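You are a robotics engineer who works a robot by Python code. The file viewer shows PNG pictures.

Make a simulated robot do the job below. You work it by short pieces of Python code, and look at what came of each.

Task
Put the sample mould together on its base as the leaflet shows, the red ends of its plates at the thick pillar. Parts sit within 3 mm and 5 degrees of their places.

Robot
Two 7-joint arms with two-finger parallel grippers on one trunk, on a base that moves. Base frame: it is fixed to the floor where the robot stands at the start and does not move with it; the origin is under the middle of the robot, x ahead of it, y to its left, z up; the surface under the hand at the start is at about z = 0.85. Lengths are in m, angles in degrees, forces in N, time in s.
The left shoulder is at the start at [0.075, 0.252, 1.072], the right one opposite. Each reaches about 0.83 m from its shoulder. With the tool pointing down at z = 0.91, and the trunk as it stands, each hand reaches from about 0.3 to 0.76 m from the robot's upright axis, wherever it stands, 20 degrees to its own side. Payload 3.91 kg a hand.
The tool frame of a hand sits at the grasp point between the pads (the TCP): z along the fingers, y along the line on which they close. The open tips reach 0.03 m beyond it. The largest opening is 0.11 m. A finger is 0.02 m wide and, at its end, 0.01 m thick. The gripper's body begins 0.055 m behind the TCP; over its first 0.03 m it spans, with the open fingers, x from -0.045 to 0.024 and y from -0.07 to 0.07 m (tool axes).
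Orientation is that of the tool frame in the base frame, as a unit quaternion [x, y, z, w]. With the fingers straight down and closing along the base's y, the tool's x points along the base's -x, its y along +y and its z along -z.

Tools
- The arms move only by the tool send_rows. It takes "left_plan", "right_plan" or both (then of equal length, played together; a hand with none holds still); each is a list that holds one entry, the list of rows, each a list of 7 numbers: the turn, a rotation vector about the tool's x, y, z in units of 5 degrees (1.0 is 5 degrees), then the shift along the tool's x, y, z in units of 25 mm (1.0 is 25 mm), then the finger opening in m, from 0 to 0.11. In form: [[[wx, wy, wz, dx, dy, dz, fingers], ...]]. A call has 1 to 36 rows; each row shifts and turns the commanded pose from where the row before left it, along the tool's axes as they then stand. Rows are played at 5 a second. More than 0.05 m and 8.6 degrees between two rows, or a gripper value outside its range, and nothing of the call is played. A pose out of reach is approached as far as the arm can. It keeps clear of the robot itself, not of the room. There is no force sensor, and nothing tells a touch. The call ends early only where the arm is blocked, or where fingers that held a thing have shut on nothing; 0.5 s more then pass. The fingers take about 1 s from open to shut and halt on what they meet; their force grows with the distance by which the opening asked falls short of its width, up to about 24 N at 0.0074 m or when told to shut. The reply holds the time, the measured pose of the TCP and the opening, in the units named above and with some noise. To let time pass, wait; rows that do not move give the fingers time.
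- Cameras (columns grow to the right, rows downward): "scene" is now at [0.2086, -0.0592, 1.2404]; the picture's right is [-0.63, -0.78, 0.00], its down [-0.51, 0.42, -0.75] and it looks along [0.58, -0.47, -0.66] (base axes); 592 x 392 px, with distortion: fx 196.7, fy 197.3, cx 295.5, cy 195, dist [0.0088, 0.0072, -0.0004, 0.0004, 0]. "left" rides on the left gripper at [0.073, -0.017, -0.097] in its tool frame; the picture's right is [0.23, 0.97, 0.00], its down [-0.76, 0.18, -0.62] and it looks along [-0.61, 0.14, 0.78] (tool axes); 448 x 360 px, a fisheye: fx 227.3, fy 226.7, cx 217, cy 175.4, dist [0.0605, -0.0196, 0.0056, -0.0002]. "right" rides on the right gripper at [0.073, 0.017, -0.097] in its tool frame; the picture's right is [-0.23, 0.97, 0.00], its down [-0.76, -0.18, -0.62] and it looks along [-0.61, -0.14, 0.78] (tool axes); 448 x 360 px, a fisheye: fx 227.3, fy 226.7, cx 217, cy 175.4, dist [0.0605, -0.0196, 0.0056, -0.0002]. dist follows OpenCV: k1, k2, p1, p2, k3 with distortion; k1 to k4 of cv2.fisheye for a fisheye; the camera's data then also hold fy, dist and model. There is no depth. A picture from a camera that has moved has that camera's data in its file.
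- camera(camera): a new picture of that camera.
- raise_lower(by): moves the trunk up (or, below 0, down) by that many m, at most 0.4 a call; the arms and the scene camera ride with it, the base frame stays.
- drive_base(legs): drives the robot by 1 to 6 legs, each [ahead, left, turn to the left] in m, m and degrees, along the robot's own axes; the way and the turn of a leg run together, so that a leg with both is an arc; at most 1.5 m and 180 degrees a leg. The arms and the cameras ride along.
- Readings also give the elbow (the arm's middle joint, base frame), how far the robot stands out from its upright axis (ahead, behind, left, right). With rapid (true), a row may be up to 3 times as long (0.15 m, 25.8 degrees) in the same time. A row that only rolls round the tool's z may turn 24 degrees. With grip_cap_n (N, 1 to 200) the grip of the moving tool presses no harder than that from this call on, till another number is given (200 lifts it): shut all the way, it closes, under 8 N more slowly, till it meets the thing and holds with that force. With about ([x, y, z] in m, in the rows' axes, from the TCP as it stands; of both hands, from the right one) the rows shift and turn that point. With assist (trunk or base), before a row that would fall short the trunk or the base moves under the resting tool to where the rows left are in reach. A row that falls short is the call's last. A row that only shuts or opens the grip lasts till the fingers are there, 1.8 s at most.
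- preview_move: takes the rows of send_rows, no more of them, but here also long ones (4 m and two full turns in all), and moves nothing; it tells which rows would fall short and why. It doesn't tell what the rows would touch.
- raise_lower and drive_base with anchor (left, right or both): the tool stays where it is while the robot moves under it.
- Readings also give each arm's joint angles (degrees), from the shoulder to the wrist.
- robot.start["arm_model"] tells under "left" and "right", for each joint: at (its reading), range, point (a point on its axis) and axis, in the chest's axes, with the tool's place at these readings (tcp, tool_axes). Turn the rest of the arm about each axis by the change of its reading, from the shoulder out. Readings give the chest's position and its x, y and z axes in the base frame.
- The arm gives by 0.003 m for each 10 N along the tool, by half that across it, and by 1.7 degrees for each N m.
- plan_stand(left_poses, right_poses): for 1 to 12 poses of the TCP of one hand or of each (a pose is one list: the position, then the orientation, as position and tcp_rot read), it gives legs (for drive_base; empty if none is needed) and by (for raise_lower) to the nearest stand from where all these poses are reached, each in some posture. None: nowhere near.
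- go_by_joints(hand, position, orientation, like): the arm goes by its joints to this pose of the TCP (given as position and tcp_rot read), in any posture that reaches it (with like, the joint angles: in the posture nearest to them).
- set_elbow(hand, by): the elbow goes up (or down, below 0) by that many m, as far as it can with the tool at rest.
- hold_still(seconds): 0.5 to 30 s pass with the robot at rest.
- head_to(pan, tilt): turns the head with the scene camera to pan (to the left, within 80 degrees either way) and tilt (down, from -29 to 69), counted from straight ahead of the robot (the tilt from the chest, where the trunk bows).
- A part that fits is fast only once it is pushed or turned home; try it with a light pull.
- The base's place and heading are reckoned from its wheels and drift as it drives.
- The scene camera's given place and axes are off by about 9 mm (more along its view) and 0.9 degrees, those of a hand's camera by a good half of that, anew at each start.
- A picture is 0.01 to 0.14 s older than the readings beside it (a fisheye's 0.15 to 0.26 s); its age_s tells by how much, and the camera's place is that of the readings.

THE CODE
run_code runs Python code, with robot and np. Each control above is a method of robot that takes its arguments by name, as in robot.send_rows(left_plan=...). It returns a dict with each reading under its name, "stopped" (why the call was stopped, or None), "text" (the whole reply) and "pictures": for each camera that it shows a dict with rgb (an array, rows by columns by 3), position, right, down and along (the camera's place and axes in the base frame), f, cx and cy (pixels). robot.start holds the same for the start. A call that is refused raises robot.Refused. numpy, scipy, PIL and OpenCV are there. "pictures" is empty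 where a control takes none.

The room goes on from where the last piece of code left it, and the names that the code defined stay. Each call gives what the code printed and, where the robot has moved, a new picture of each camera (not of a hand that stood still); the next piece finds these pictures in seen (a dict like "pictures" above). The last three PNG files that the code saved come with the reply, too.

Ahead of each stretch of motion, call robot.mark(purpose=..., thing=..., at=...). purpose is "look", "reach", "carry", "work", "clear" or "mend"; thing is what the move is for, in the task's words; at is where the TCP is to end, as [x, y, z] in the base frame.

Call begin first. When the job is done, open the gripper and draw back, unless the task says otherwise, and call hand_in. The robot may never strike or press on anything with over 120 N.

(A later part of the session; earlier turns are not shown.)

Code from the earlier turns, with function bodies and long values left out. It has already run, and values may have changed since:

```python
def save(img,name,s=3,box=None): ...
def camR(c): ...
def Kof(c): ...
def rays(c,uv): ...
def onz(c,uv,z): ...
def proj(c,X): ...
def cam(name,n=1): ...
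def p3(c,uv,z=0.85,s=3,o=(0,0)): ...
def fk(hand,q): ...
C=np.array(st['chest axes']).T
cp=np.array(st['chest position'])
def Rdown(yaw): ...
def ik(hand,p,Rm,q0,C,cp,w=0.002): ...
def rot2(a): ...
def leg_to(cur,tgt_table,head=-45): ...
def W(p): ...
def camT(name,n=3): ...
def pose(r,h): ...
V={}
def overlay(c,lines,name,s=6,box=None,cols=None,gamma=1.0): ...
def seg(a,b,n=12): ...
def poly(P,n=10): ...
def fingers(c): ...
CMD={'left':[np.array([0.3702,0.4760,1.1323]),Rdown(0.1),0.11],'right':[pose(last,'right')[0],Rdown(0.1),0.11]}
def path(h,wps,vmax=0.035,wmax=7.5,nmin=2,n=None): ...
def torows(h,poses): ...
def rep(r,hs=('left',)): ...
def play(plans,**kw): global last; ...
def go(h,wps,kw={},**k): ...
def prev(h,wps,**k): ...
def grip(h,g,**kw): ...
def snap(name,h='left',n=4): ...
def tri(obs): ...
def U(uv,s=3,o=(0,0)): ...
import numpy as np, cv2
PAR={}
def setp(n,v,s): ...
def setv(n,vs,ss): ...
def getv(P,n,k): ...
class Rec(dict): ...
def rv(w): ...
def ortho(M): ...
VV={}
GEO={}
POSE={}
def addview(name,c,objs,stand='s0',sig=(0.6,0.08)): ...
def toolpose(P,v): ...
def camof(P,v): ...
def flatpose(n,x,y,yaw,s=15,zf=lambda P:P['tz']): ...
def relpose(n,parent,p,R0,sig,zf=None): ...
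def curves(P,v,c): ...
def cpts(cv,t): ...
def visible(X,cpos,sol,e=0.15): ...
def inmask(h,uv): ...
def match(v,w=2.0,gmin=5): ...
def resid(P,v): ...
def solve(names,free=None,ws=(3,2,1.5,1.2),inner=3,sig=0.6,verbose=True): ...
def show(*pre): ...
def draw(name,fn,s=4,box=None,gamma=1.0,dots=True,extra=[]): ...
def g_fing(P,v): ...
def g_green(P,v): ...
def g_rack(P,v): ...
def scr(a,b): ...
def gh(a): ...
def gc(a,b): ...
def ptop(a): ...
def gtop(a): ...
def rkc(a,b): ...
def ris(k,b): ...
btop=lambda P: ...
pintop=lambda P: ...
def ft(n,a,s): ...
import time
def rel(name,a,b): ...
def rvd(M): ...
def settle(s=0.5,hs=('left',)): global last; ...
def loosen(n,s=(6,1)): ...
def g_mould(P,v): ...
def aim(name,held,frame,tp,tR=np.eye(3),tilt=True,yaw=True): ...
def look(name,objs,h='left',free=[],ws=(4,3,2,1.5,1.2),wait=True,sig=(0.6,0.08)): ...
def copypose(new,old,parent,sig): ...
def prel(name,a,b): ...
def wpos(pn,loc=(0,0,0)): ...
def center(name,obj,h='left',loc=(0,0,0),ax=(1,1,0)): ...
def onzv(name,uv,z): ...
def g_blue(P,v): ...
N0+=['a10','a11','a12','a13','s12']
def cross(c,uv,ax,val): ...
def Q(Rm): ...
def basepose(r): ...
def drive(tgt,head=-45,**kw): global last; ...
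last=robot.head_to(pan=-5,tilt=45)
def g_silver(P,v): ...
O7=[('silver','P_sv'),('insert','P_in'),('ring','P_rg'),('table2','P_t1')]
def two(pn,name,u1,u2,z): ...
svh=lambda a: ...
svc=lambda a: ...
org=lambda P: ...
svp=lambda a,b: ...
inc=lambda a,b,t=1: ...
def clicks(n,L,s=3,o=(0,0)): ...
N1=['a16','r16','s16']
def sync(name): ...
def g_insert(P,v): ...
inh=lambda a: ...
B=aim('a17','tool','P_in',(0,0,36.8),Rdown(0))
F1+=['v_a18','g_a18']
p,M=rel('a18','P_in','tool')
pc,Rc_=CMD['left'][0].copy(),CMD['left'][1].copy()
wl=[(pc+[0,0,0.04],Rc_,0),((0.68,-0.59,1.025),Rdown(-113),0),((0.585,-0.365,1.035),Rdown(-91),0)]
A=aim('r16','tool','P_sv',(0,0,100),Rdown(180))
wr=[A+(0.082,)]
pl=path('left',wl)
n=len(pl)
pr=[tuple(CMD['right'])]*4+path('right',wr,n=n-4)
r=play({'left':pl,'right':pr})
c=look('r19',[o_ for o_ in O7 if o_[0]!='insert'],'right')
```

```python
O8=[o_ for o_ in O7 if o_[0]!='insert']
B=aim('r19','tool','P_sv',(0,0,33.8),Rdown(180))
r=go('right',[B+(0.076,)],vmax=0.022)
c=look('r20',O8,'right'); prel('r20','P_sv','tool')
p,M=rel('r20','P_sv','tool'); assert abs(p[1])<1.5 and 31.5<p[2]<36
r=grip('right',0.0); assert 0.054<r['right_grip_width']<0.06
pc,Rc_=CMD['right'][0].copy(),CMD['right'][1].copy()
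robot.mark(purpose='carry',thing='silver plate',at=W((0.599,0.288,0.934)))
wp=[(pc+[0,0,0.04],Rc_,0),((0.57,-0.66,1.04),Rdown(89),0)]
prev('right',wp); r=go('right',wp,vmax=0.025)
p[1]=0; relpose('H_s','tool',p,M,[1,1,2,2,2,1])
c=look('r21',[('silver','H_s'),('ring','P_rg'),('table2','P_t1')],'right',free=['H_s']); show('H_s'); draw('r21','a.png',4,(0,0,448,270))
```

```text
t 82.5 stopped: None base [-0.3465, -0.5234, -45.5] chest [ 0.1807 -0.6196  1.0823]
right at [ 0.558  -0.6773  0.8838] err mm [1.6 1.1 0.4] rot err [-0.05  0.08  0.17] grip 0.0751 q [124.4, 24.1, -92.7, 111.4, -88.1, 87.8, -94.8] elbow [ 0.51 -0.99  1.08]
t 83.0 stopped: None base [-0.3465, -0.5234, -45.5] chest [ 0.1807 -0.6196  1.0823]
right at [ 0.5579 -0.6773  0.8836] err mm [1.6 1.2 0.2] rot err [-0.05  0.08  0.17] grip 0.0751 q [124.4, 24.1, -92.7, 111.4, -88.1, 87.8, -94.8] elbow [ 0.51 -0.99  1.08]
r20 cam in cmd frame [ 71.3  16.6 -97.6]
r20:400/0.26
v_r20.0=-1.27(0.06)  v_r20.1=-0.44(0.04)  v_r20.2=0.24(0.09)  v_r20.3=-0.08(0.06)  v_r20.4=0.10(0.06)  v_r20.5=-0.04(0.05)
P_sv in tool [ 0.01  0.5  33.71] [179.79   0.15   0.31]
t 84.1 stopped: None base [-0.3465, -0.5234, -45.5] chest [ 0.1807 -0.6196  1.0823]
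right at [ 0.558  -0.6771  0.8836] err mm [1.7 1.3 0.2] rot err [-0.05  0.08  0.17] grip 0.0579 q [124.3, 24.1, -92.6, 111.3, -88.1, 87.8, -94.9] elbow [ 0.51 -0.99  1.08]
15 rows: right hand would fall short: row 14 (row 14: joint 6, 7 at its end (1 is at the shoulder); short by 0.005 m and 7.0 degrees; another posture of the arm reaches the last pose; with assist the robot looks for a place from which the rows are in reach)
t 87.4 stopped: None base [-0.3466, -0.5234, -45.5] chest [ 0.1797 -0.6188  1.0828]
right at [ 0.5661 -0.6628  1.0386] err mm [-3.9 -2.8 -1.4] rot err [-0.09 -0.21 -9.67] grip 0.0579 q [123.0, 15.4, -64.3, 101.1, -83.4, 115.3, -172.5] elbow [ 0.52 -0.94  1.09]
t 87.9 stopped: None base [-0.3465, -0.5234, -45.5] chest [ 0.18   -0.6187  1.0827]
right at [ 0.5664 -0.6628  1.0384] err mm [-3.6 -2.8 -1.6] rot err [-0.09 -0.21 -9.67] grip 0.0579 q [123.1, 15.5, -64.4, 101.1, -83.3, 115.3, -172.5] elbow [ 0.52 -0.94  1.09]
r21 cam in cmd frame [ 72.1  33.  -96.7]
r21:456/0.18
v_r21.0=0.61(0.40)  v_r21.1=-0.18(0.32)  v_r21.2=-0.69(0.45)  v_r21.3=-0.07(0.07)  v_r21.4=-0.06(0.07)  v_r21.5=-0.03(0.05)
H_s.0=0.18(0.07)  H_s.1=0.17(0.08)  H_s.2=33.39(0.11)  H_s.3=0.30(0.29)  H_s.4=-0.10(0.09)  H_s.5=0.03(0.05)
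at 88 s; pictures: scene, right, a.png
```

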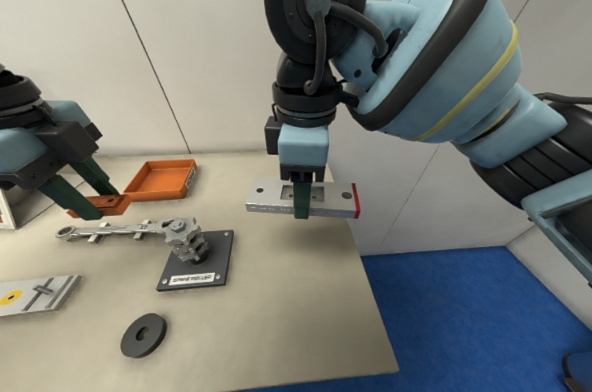

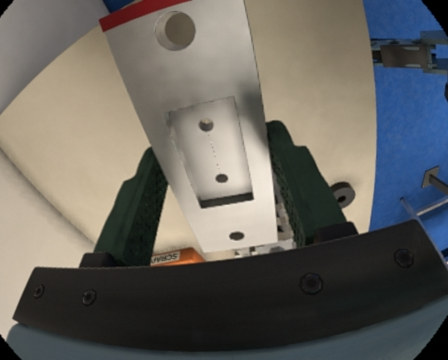

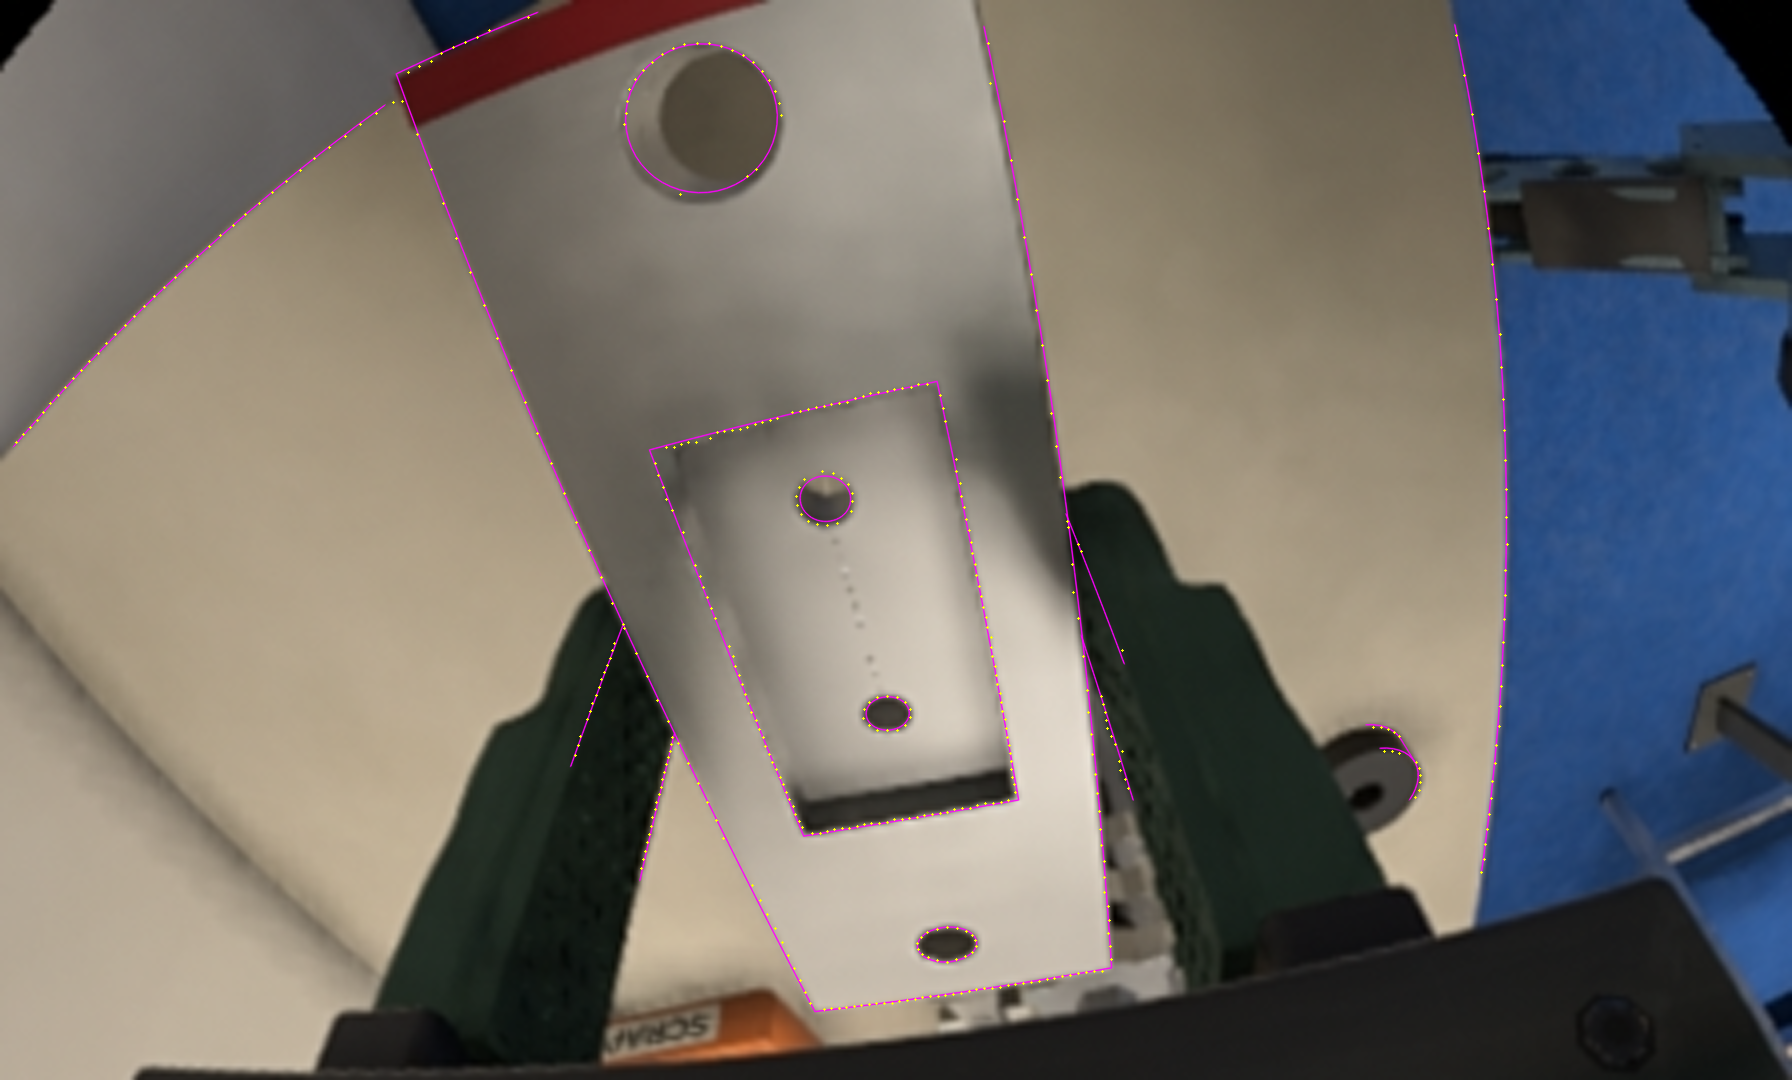

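```python
print(r['text'])
def test(stand,hd,h,p,yaw,q0):
    Rb=rv([0,0,hd]); pl=Rb.T@(np.array(p)-np.array([*stand,0]))
    q,e,er=ik(h,pl,Rdown(yaw-hd),np.array(q0,float),C,cp); return '%s e%.0f/%.0f'%(q.round(0).astype(int),e,er)
for stand,hd in [((0.11,0.26),0),((0.10,0.24),0),((0.11,0.20),0),((0.12,0.24),6),((0.12,0.18),0)]:
    print(stand,hd)
    print('  silver hi',test(stand,hd,'right',(0.599,0.288,1.0),89.3,[128,8,-80,85,-83,103,-165]),' lo',test(stand,hd,'right',(0.599,0.288,0.934),89.3,[125,8,-85,85,-86,95,-165]))
    print('  yellow',test(stand,hd,'left',(0.811,0.543,0.89),87,[122,20,-88,50,90,-90,120]),' hi',test(stand,hd,'left',(0.811,0.543,0.96),87,[122,20,-88,50,90,-90,120]),' bush',test(stand,hd,'left',(0.449,0.235,0.9),-90,[124,15,-86,111,94,-93,5]))
    print('  ring',test(stand,hd,'right',(0.462,-0.405,0.885),0,[124,70,-85,90,-88,90,-10]))
```

```text
time: 87.4
left_position: [0.1563, -0.6711, 1.0344]
left_tcp_rot: [0.927, 0.374, 0.001, 0.001]
left_grip_width: 0.0316
left_joint angles: [139.1, 53.3, -84.7, 110.7, 106.9, -104.0, -30.5]
left_elbow: [0.2086, -0.3766, 1.1434]
right_position: [-0.0684, -0.869, 1.0386]
right_tcp_rot: [-0.295, 0.955, -0.002, 0.0]
right_grip_width: 0.0579
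right_joint angles: [123.0, 15.4, -64.3, 101.1, -83.4, 115.3, -172.5]
right_elbow: [-0.2967, -1.032, 1.0916]
right hand out of reach, approached as far as the arm can: row 14 (row 14: joint 6, 7 at its end (1 is at the shoulder); short by 0.004 m and 7.0 degrees)
right joints allow a turn about the tool's z of: [350.0, 0.0]
trunk travel left (down, up): [-0.336, 0.179]
robot x, y, heading: [-0.3466, -0.5234, -45.5]
stands out: [0.517, 0.309, 0.57, 0.381]
chest position: [-0.3105, -0.5646, 1.0828]
chest axes: [[0.5964, -0.6078, -0.5243], [0.7137, 0.7004, 0.0], [0.3672, -0.3742, 0.8515]]
head pan, tilt: [-5.0, 44.9]
(0.11, 0.26) 0
  silver hi [ 124    7  -73   93  -90  106 -172] e26/11  lo [ 127    9  -88   97  -90   92 -172] e22/11
  yellow [122  21 -89  37  89 -91 103] e0/0  hi [128  19 -88  33  90 -97 101] e0/0  bush [123   9 -88 118  92 -92  19] e0/0
  ring [  81  102  -58   99  -90   81 -172] e20/11
(0.1, 0.24) 0
  silver hi [ 126    4  -76   90  -90  103 -172] e28/13  lo [ 128    6  -89   93  -90   90 -172] e24/12
  yellow [122  17 -89  25  89 -91  95] e0/0  hi [128  12 -89  15  89 -97  90] e0/0  bush [123  13 -88 120  92 -92  16] e0/0
  ring [  86  100  -60   99  -90   84 -172] e16/9
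(0.11, 0.2) 0
  silver hi [ 127   -1  -77   85  -90  102 -172] e26/12  lo [ 128    0  -88   88  -90   91 -172] e22/11
  yellow [122  23 -89  31  89 -91  95] e0/0  hi [128  21 -89  26  89 -97  92] e0/0  bush [123  20 -87 127  92 -92  17] e0/0
  ring [ 108  101  -78  105  -90   88 -172] e7/4
(0.12, 0.24) 6
  silver hi [ 122   10  -70   96  -90  110 -172] e15/7  lo [ 124   13  -84   99  -90   96 -172] e13/7
  yellow [122   4 -89  12  89 -91  89] e1/0  hi [128   3 -88  11  89 -96  89] e3/1  bush [123   6 -88 117  92 -92  15] e0/0
  ring [  99  113  -77  105  -90   81 -172] e19/10
(0.12, 0.18) 0
  silver hi [ 128   -4  -77   83  -90  102 -172] e24/11  lo [ 127   -3  -88   85  -90   91 -172] e21/10
  yellow [122  28 -89  37  89 -91  96] e0/0  hi [128  26 -89  33  90 -97  94] e0/0  bush [122  24 -87 131  93 -92  17] e0/0
  ring [ 117  102  -86  109  -90   90 -172] e3/2
at 88 s; pictures: none, as the robot has not moved
```

```python
CMD['right'][0],CMD['right'][1]=pose(last,'right')
for stand,hd in [((0.16,0.19),10),((0.17,0.19),10),((0.16,0.17),14),((0.15,0.18),18),((0.13,0.17),24),((0.18,0.19),8)]:
    print(stand,hd)
    print('  silver hi',test(stand,hd,'right',(0.599,0.288,1.0),89.3,[128,8,-80,85,-83,103,-165]),' lo',test(stand,hd,'right',(0.599,0.288,0.934),89.3,[125,8,-85,85,-86,95,-165]))
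    print('  yellow',test(stand,hd,'left',(0.811,0.543,0.89),87,[122,20,-88,50,90,-90,120]),' hi',test(stand,hd,'left',(0.811,0.543,0.96),87,[122,20,-88,50,90,-90,120]),' bush',test(stand,hd,'left',(0.449,0.235,0.9),-90,[124,15,-86,111,94,-93,5]))
    print('  ring',test(stand,hd,'right',(0.462,-0.405,0.885),-45,[124,70,-85,90,-88,90,-110]))
cl=snap('a21'); cl=dict(cl); cl['position']=cl['position']*1000
for uv in [(8,170),(22,195),(33,225),(40,255),(70,90),(70,148)]: print(uv,cross(cl,uv,1,-615)-[125,-615,0],cross(cl,uv,1,-515)-[125,-615,0])
save(V['a21']['rgb'],'a.png',4,(0,50,200,360),)
print(robot.plan_stand(left_poses=[W((0.125+0.285,-0.615,0.9))+Q(Rdown(-100))])['text'])
prev('left',[((0.125+0.285,-0.45,0.95),Rdown(-100),0),((0.125+0.285,-0.615,0.9),Rdown(-100),0)])
```

```text
(0.16, 0.19) 10
  silver hi [ 128    9  -78   95  -82  103 -172] e0/0  lo [ 125   10  -85   98  -86   95 -172] e0/0
  yellow [122  16 -89  36  89 -91  97] e0/0  hi [128  14 -88  32  90 -97  95] e0/0  bush [123  10 -87 128  93 -92  18] e0/0
  ring [ 122  126  -90  113  -90   90 -138] e0/0
(0.17, 0.19) 10
  silver hi [ 128    9  -77   96  -82  103 -170] e0/0  lo [ 125   10  -85  100  -86   95 -170] e0/0
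  yellow [122  19 -89  43  89 -91 101] e0/0  hi [128  18 -88  40  91 -97  99] e0/0  bush [123  10 -87 129  93 -91  20] e0/0
  ring [ 122  128  -90  114  -90   90 -139] e0/0
(0.16, 0.17) 14
  silver hi [ 128   11  -78   95  -82  103 -169] e0/0  lo [ 125   12  -85   99  -86   95 -169] e0/0
  yellow [122   1 -89  11  89 -90  83] e3/1  hi [128   1 -88  11  89 -96  83] e5/1  bush [123  10 -87 127  93 -92  13] e0/0
  ring [ 122  134  -90  117  -90   91 -137] e0/0
(0.15, 0.18) 18
  silver hi [ 128   18  -77  100  -81  103 -168] e0/0  lo [ 125   20  -85  103  -86   96 -167] e0/0
  yellow [122  -4 -89  11  89 -86  84] e17/5  hi [128  -4 -86  11  88 -92  84] e19/5  bush [123   5 -88 121  92 -92   8] e0/0
  ring [ 122  138  -90  114  -90   91 -141] e0/0
(0.13, 0.17) 24
  silver hi [ 128   25  -77  102  -81  104 -167] e0/0  lo [ 124   27  -85  105  -86   96 -167] e0/0
  yellow [122 -10 -88  11  87 -79  84] e43/11  hi [128 -10 -86  11  87 -84  84] e44/12  bush [123   1 -88 113  92 -92  -1] e0/0
  ring [ 122  144  -90  112  -90   91 -143] e0/0
(0.18, 0.19) 8
  silver hi [ 129    6  -77   96  -82  102 -170] e0/0  lo [ 125    8  -85   99  -86   95 -169] e0/0
  yellow [122  27 -89  53  89 -91 106] e0/0  hi [128  25 -87  51  91 -98 105] e0/0  bush [123  11 -87 132  93 -91  24] e0/0
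  ring [ 122  127  -90  115  -90   90 -138] e0/0
a21 cam in cmd frame [ 74.1 -18.1 -98.2]
(8, 170) [ 31.   0. 824.] [158. 100. 919.]
(22, 195) [120.   0. 882.] [219. 100. 960.]
(33, 225) [186.   0. 941.] [ 265.  100. 1000.]
(40, 255) [230.   0. 992.] [ 295.  100. 1035.]
(70, 90) [-83.   0. 328.] [ 79. 100. 576.]
(70, 148) [142.   0. 706.] [235. 100. 837.]
legs: []
by: 0.0
13 rows: left hand would fall short: row 6, 7 (row 6: joint 4 at its end (1 is at the shoulder); short by 0.009 m and 0.0 degrees; another posture of the arm reaches the last pose; with assist the robot looks for a place from which the rows are in reach)
at 88 s; pictures: scene, a.png
```

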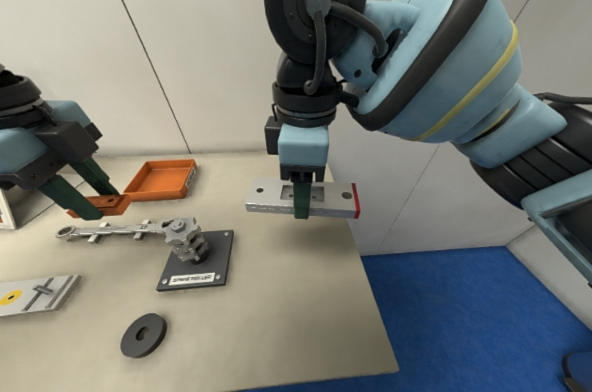

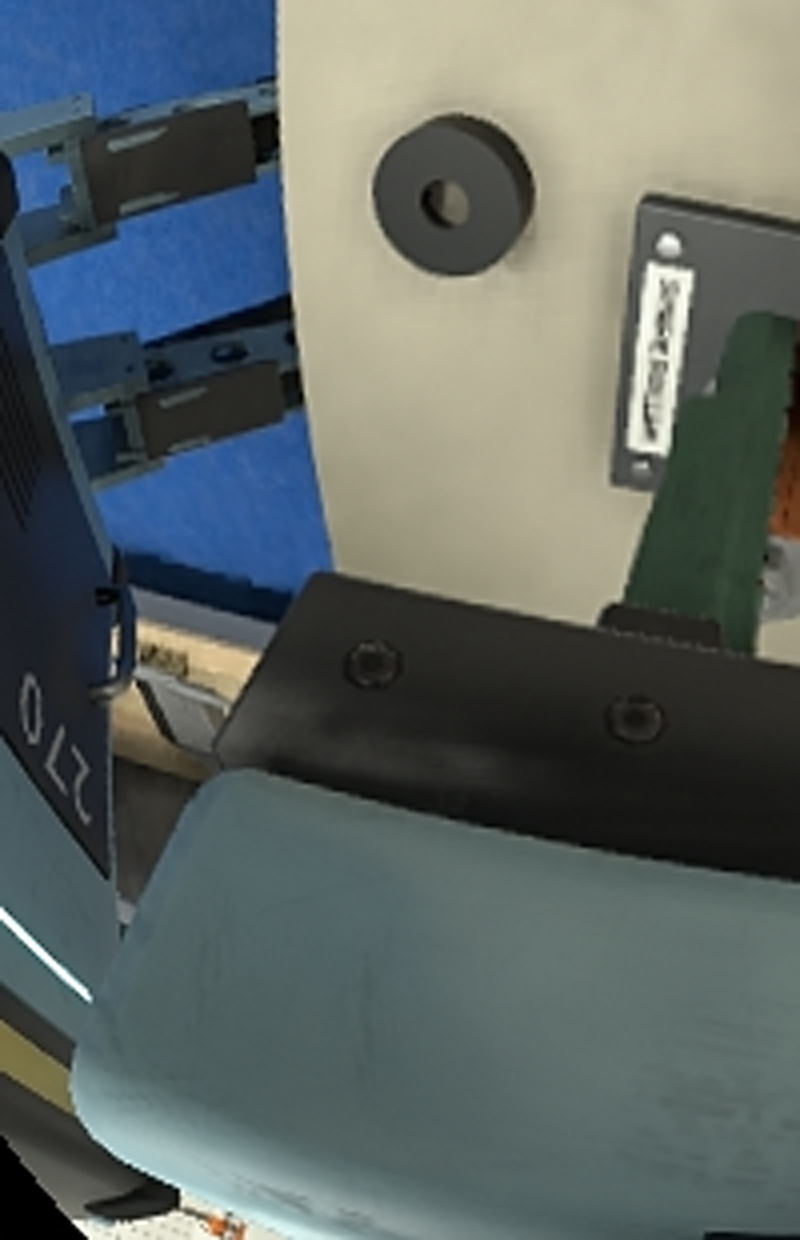

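```python
def drive2(tgts):
    global last
    b0,B0=basepose(last); cur=list(last['robot x, y, heading']); legs=[]
    for tgt,hd in tgts:
        legs.append(leg_to(cur,tgt,hd-45)); cur=W((*tgt,0))[:2]+[hd-45]
    print(np.round(legs,3)); last=robot.drive_base(legs=legs); b1,B1=basepose(last)
    for h in CMD: CMD[h][0]=b1+B1@B0.T@(CMD[h][0]-b0); CMD[h][1]=B1@B0.T@CMD[h][1]
    print('base now',b1); rep(last,('left','right'))
print(test((0.15,0.17),22,'right',(0.599,0.288,0.98),89.3,[128,8,-80,85,-83,103,-165]),test((0.15,0.17),22,'left',(0.599,0.288,0.95),-90.7,[124,15,-86,111,94,-93,5]))
robot.mark(purpose='carry',thing='silver plate',at=W((0.599,0.288,0.934)))
drive2([((0.125,-0.08),-0.5),((0.15,0.17),22)])
settle(1.0,('left','right'))
cs=snap('s22','scene'); c=snap('a22'); cr=snap('r22','right')
save(cs['rgb'],'a.png',3); save(c['rgb'],'b.png',3); save(cr['rgb'],'c.png',3)
```

```text
[ 126   22  -78  104  -83  102 -165] e0/0 [127   4 -84  89  95 -96 -27] e0/0
[[-0.005  0.535  0.   ]
 [ 0.072  0.243 22.5  ]]
base now [0.1474 0.1607 0.    ]
t 95.6 stopped: None base [0.2178, 0.0094, -23.7] chest [0.2035 0.182  1.0816]
left at [0.4859 0.567  1.0353] err mm [4.4 3.3 0.3] rot err [ 0.11 -0.02 -0.55] grip 0.0316 q [139.1, 53.3, -84.7, 110.7, 106.9, -104.0, -30.5] elbow [0.24 0.73 1.14]
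right at [0.5781 0.2835 1.0377] err mm [ 3.3  3.3 -0.7] rot err [ 0.07 -0.02 -0.44] grip 0.0579 q [123.1, 15.5, -64.3, 101.1, -83.3, 115.3, -172.4] elbow [0.64 0.01 1.09]
t 96.6 stopped: None base [0.2181, 0.0097, -23.7] chest [0.2024 0.1846 1.0837]
left at [0.4869 0.5687 1.0347] err mm [ 5.4  5.  -0.3] rot err [ 0.    0.   -0.55] grip 0.0316 q [139.1, 53.3, -84.7, 110.7, 106.9, -104.0, -30.5] elbow [0.24 0.73 1.14]
right at [0.5793 0.284  1.0375] err mm [ 4.4  3.7 -0.9] rot err [-0.04  0.01 -0.44] grip 0.0579 q [123.1, 15.5, -64.3, 101.1, -83.3, 115.3, -172.4] elbow [0.63 0.01 1.09]
a22 cam in cmd frame [ 75.8 -10.7 -97.1]
r22 cam in cmd frame [ 69.8  11.5 -97.3]
at 97 s; pictures: scene, right, left, a.png, b.png, c.png
```

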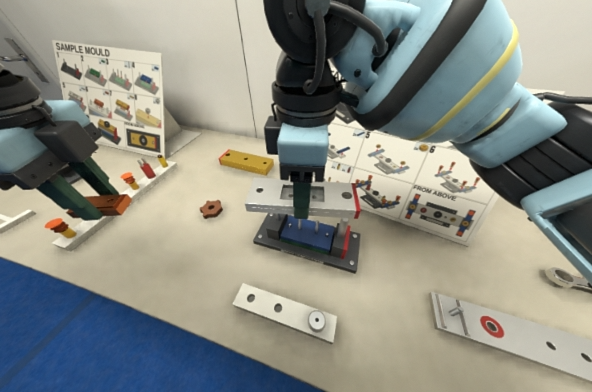

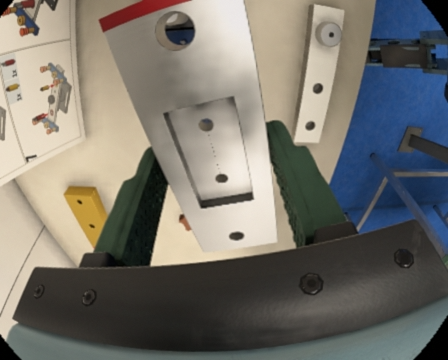

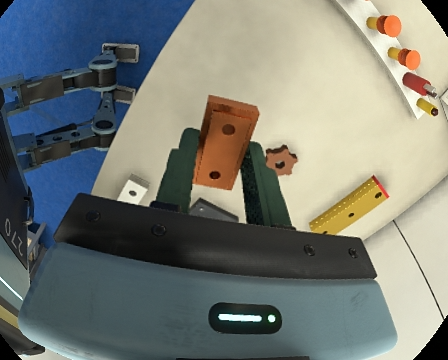

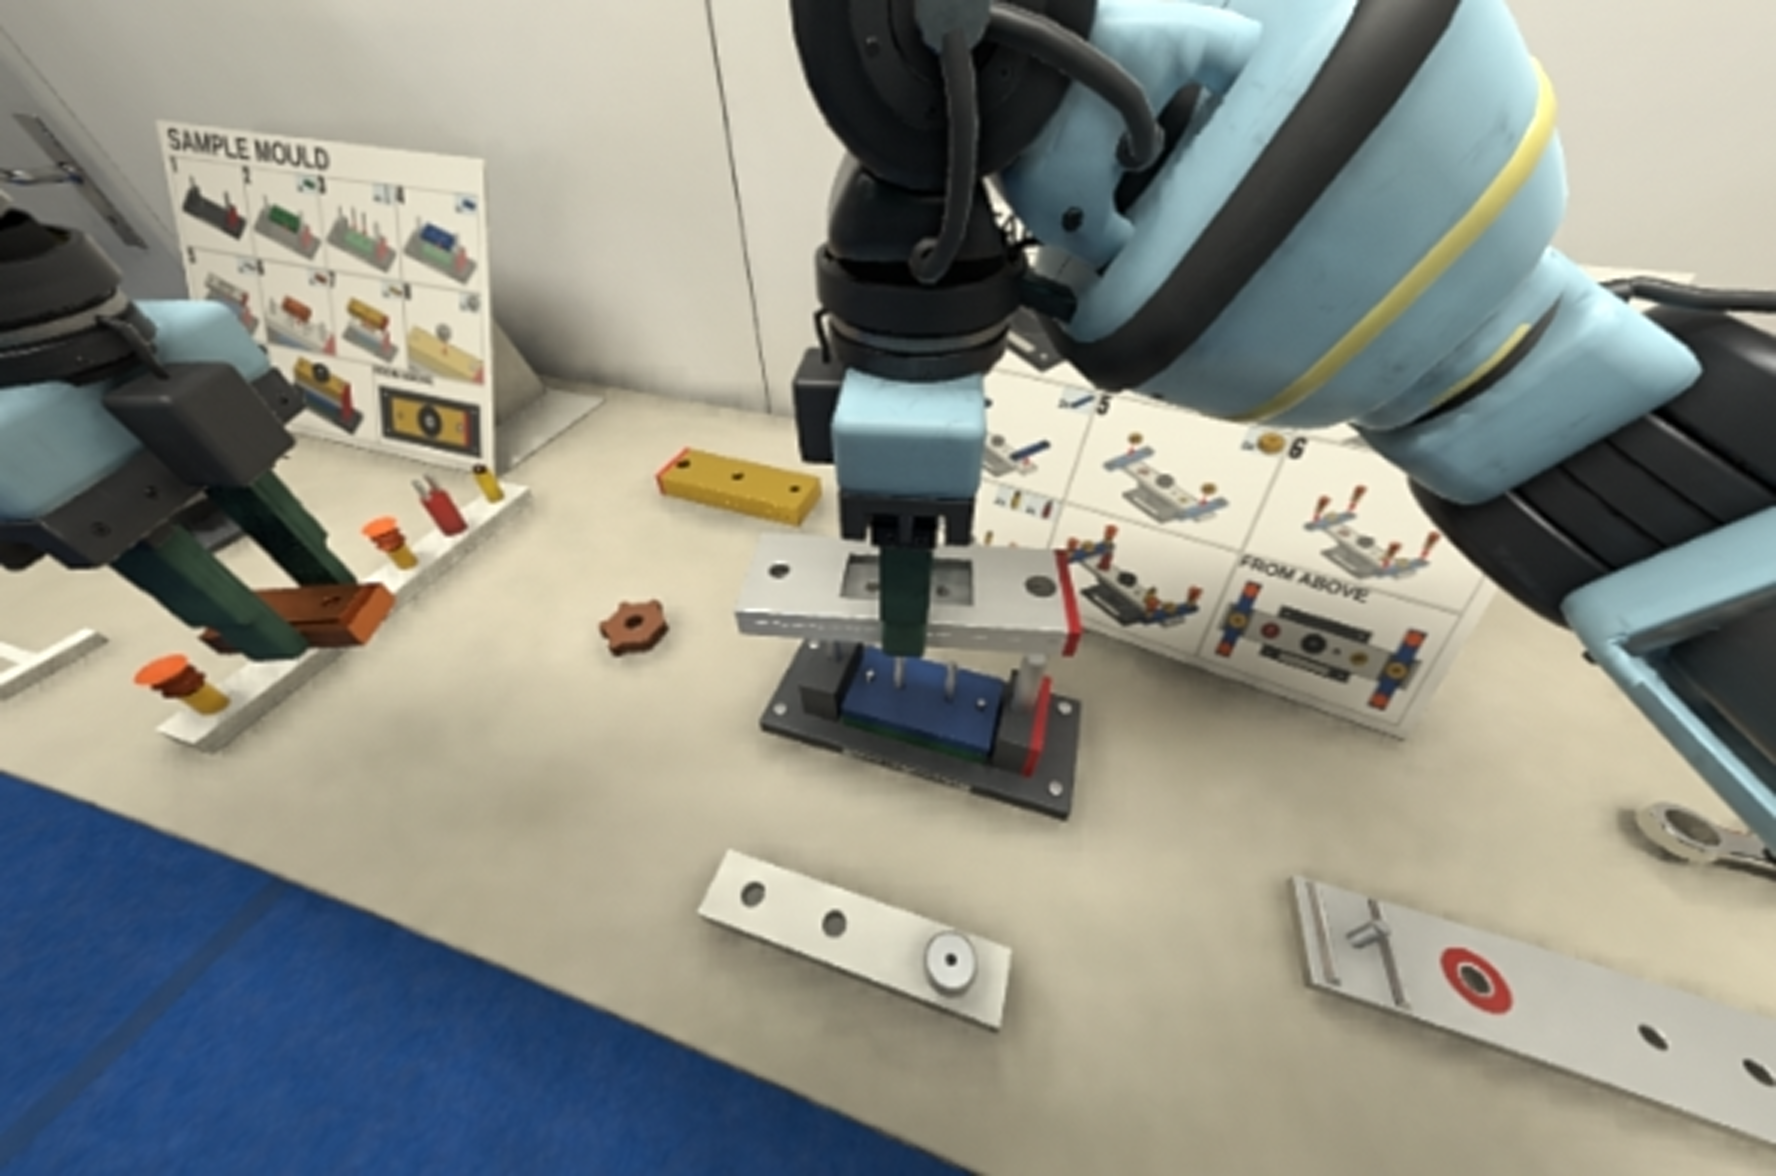

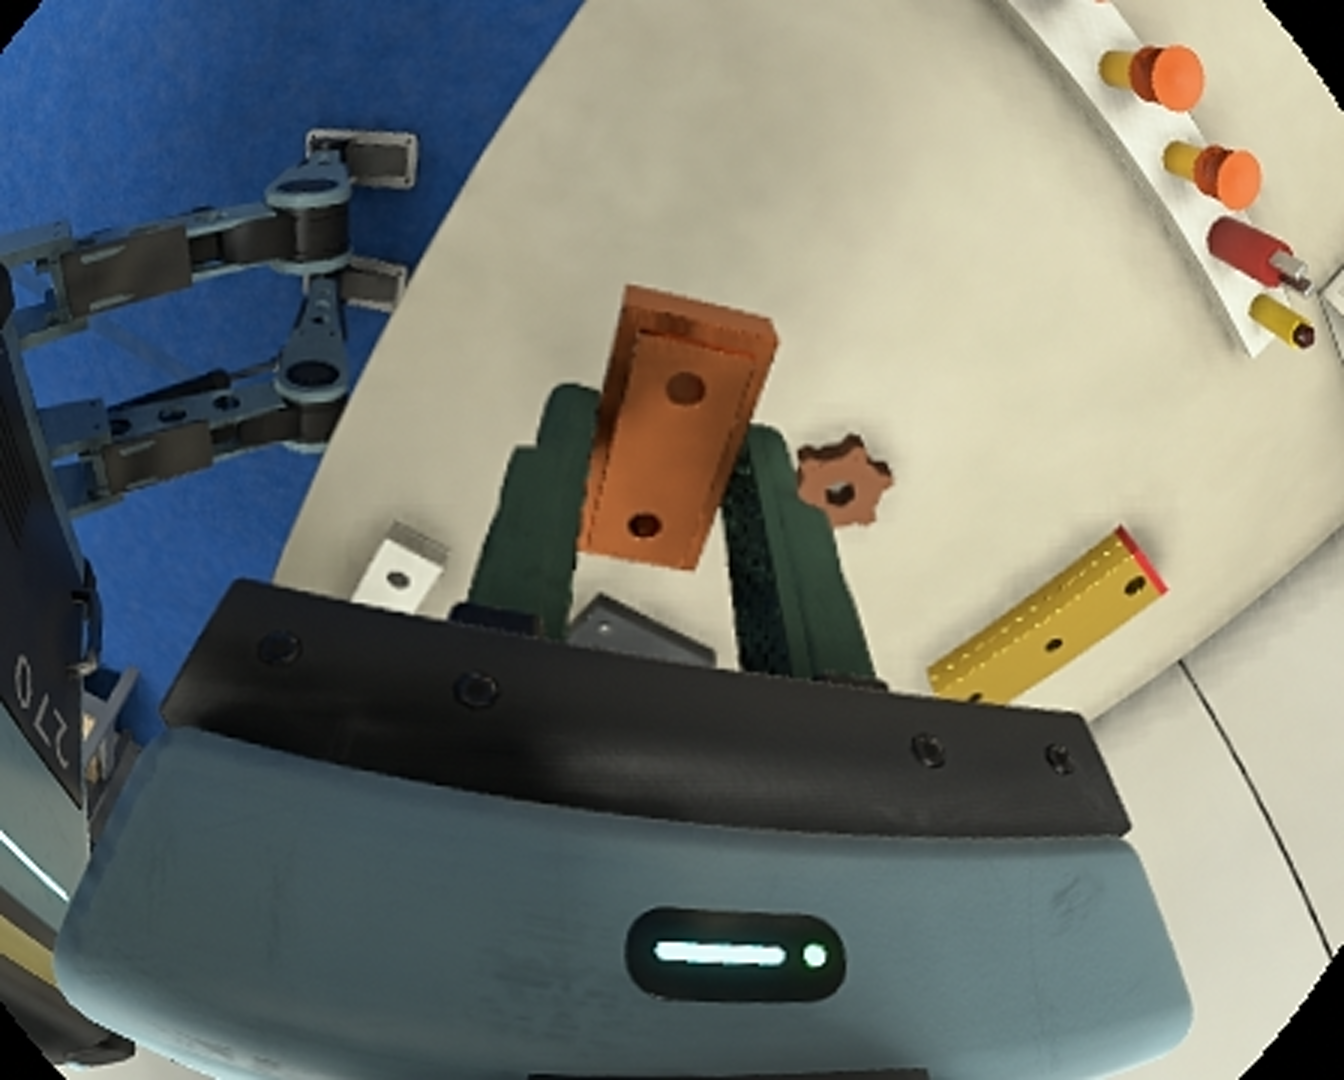

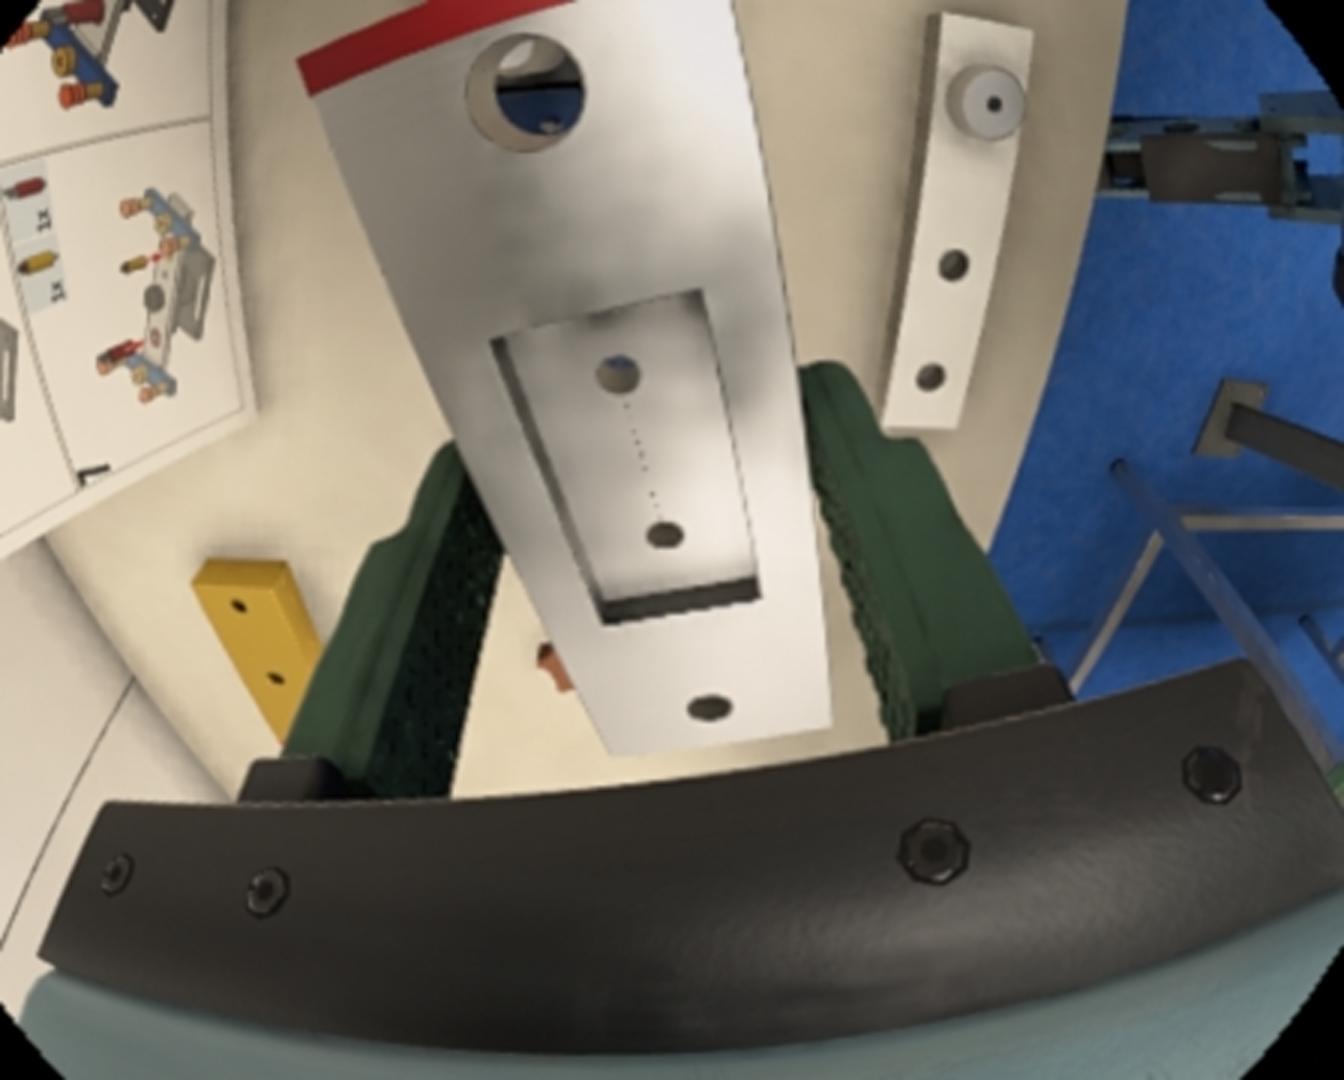

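```python
for k,v,s in [('L',81.7,0.4),('W',28.8,0.3),('T',26,4),('r1',5.4,0.4),('r2',7.5,0.4),('r0',5.5,1)]: setp('ye.'+k,v,s)
def g_yellow(P,v):
    m=lambda k:P['ye.'+k]; T=m('T')
    return [('box','b',-m('L'),m('L'),-m('W'),m('W'),0,T,'tbv'),('cir','h1',-P['m.px'],0,m('r1'),T),('cir','h2',P['m.px'],0,m('r2'),T),('cir','h0',0,0,m('r0'),T)]
GEO['yellow']=g_yellow
flatpose('P_ye',811,543,86.8)
relpose('M_b','P_m0',(0.1,-0.2,13.1),np.eye(3),[0.5,0.5,0.5,0,0,0.4])
setv('st_s0',[0,0,0],[0,0,0]); setv('st_s1',[0,0,0],[20,20,2]); PIV=np.array([600,288,0.])
def toolpose(P,v):
    d=getv(P,'v_'+v['name'],6); s=getv(P,'st_'+v['stand'],3); Rs=rv([0,0,s[2]])
    return Rs@(v['p']+d[:3]-PIV)+PIV+np.array([s[0],s[1],0]), Rs@rv(d[3:])@v['R']
POSE['tool']=toolpose
for n in ('s3','s6','s12','ra0'): VV[n]['objs'].append(('yellow','P_ye'))
yh=lambda a:(lambda P:(a*P['m.px'],0,P['ye.T']))
VV['s3']['clicks']+=[('P_ye',yh(a),U(u),0.7) for a,u in [(1,(356,617)),(0,(440,605)),(-1,(517,594))]]
STAT=[('mould','P_m0'),('rack','P_r0'),('bush','P_b0'),('table','P_t0'),('green','M_g'),('blue','M_b'),('pin','M_p1'),('pin','M_p2'),('yellow','P_ye')]
p,M=rel('a18','P_in','tool'); p[1]=0; relpose('H_i','tool',p,M,[0.7,0.7,0.7,1,1,1])
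copypose('H_s2','H_s','tool',[1,0.5,1,1,2,0.5])
def via(held,view):
    POSE[held+'@'+view]=lambda P,v:POSE[held](P,VV[view]); return held+'@'+view
addview('a22',c,STAT+[('insert','H_i')],'s1'); addview('r22',cr,STAT+[('silver','H_s2')],'s1'); addview('s22',cs,STAT+[('silver',via('H_s2','r22'))],'s1',sig=(1.5,0.3))
rh=lambda k:(lambda P:(P['rk.'+k],0,P['rk.T']))
clicks('s22',[('P_m0',scr(-1,-1),(780,709)),('P_m0',scr(1,-1),(1056,788)),('P_m0',scr(1,1),(1065,708)),('P_r0',rh('x1'),(752,893)),('P_b0',btop,(951,959)),('P_ye',yh(0),(738,476))])
clicks('r22',[('P_r0',rh('x1'),(930,376)),('P_r0',rh('x2'),(953,264)),('P_b0',btop,(994,103)),('P_ye',yh(0),(276,677)),('P_ye',yh(-1),(239,605))])
clicks('a22',[('P_r0',rh('x1'),(398,579)),('P_ye',yh(0),(1053,644)),('P_ye',yh(1),(1134,585))])
N2=['a22','r22','s22']
solve(N2,free=['st_s1','v_a22','v_r22','v_s22','H_s2','H_i','P_ye','ye.','g_a22','g_r22'],ws=(0,0,3,2,1.5))
ALL=N0+['a14','a15']+N1+['r19','r20','r21']+N2
t=time.time(); solve(ALL,ws=(2,1.5,1.2)); print(time.time()-t)
show('st_s1','he_left','he_right','he_scene','tz','ye.','sv.','P_ye','H_s.','H_s2','H_i','v_r22','v_a22','v_s22'); prel('r22','H_s2','P_m0')
draw('r22','a.png',4,(0,0,448,270)); draw('s22','b.png',7,(200,140,380,350),dots=False); draw('a22','c.png',4,(80,60,420,250))
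```

```text
a22:477/0.17 r22:651/0.22 s22:826/0.12
a0:566/0.15 a1:606/0.15 ra0:654/0.15 s3:836/0.14 a2b:511/0.12 a3:742/0.12 a4:667/0.12 a5:705/0.11 a6:545/0.13 s6:616/0.14 a7:531/0.14 a8:591/0.14 a9:603/0.15 a10:551/0.14 a11:250/0.13 a12:347/0.13 a13:607/0.13 s12:561/0.13 a14:646/0.12 a15:650/0.14 a16:540/0.18 r16:349/0.15 s16:356/0.12 a17:460/0.17 a18:410/0.19 r19:446/0.14 r20:415/0.18 r21:481/0.19 a22:478/0.16 r22:662/0.16 s22:826/0.11
11.081670045852661
st_s1.0=-10.05(0.50)  st_s1.1=12.39(0.52)  st_s1.2=1.62(0.07)
he_left.0=5.59(0.16)  he_left.1=-3.28(0.10)  he_left.2=-7.50(0.32)  he_left.3=0.42(0.03)  he_left.4=0.01(0.03)  he_left.5=-0.41(0.04)
he_right.0=-7.21(0.16)  he_right.1=0.17(0.13)  he_right.2=16.13(0.34)  he_right.3=-0.03(0.04)  he_right.4=-0.13(0.06)  he_right.5=0.22(0.05)
he_scene.0=0.06(0.65)  he_scene.1=-1.50(0.69)  he_scene.2=10.61(0.66)  he_scene.3=0.00(0.09)  he_scene.4=0.49(0.09)  he_scene.5=0.24(0.08)
tz=850.37(0.32)
ye.L=81.71(0.20)  ye.W=29.12(0.15)  ye.T=22.69(0.20)  ye.r1=5.13(0.31)  ye.r2=7.35(0.28)  ye.r0=5.46(0.41)
sv.L=81.80(0.10)  sv.W=28.81(0.04)  sv.T=17.75(0.15)  sv.r1=5.13(0.07)  sv.r2=8.00(0.03)  sv.pl=32.60(0.05)  sv.pw=16.61(0.03)  sv.pd=7.70(0.10)  sv.cr=3.53(0.04)  sv.red=4.00(0.00)
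P_ye.0=812.54(0.48)  P_ye.1=544.43(0.43)  P_ye.2=87.15(0.16)
H_s.0=-0.15(0.14)  H_s.1=0.03(0.09)  H_s.2=33.65(0.34)  H_s.3=0.48(0.30)  H_s.4=0.00(0.11)  H_s.5=-0.08(0.07)
H_s2.0=-0.21(0.13)  H_s2.1=-0.13(0.08)  H_s2.2=33.87(0.33)  H_s2.3=-0.15(0.24)  H_s2.4=0.03(0.10)  H_s2.5=-0.11(0.07)
H_i.0=0.81(0.24)  H_i.1=-0.04(0.17)  H_i.2=36.41(0.44)  H_i.3=-0.06(0.57)  H_i.4=-1.00(0.34)  H_i.5=0.81(0.19)
v_r22.0=-0.66(0.46)  v_r22.1=-0.18(0.48)  v_r22.2=-0.08(0.28)  v_r22.3=0.03(0.06)  v_r22.4=0.01(0.06)  v_r22.5=0.00(0.07)
v_a22.0=0.63(0.47)  v_a22.1=0.20(0.50)  v_a22.2=0.25(0.37)  v_a22.3=0.01(0.07)  v_a22.4=-0.01(0.06)  v_a22.5=0.07(0.06)
v_s22.0=0.14(0.77)  v_s22.1=-0.03(0.79)  v_s22.2=0.06(0.66)  v_s22.3=-0.05(0.10)  v_s22.4=-0.10(0.11)  v_s22.5=-0.11(0.10)
H_s2 in P_m0 [ -7.15 -30.24 141.37] [ 0.06  0.27 13.1 ]
at 97 s; pictures: a.png, b.png, c.png
```

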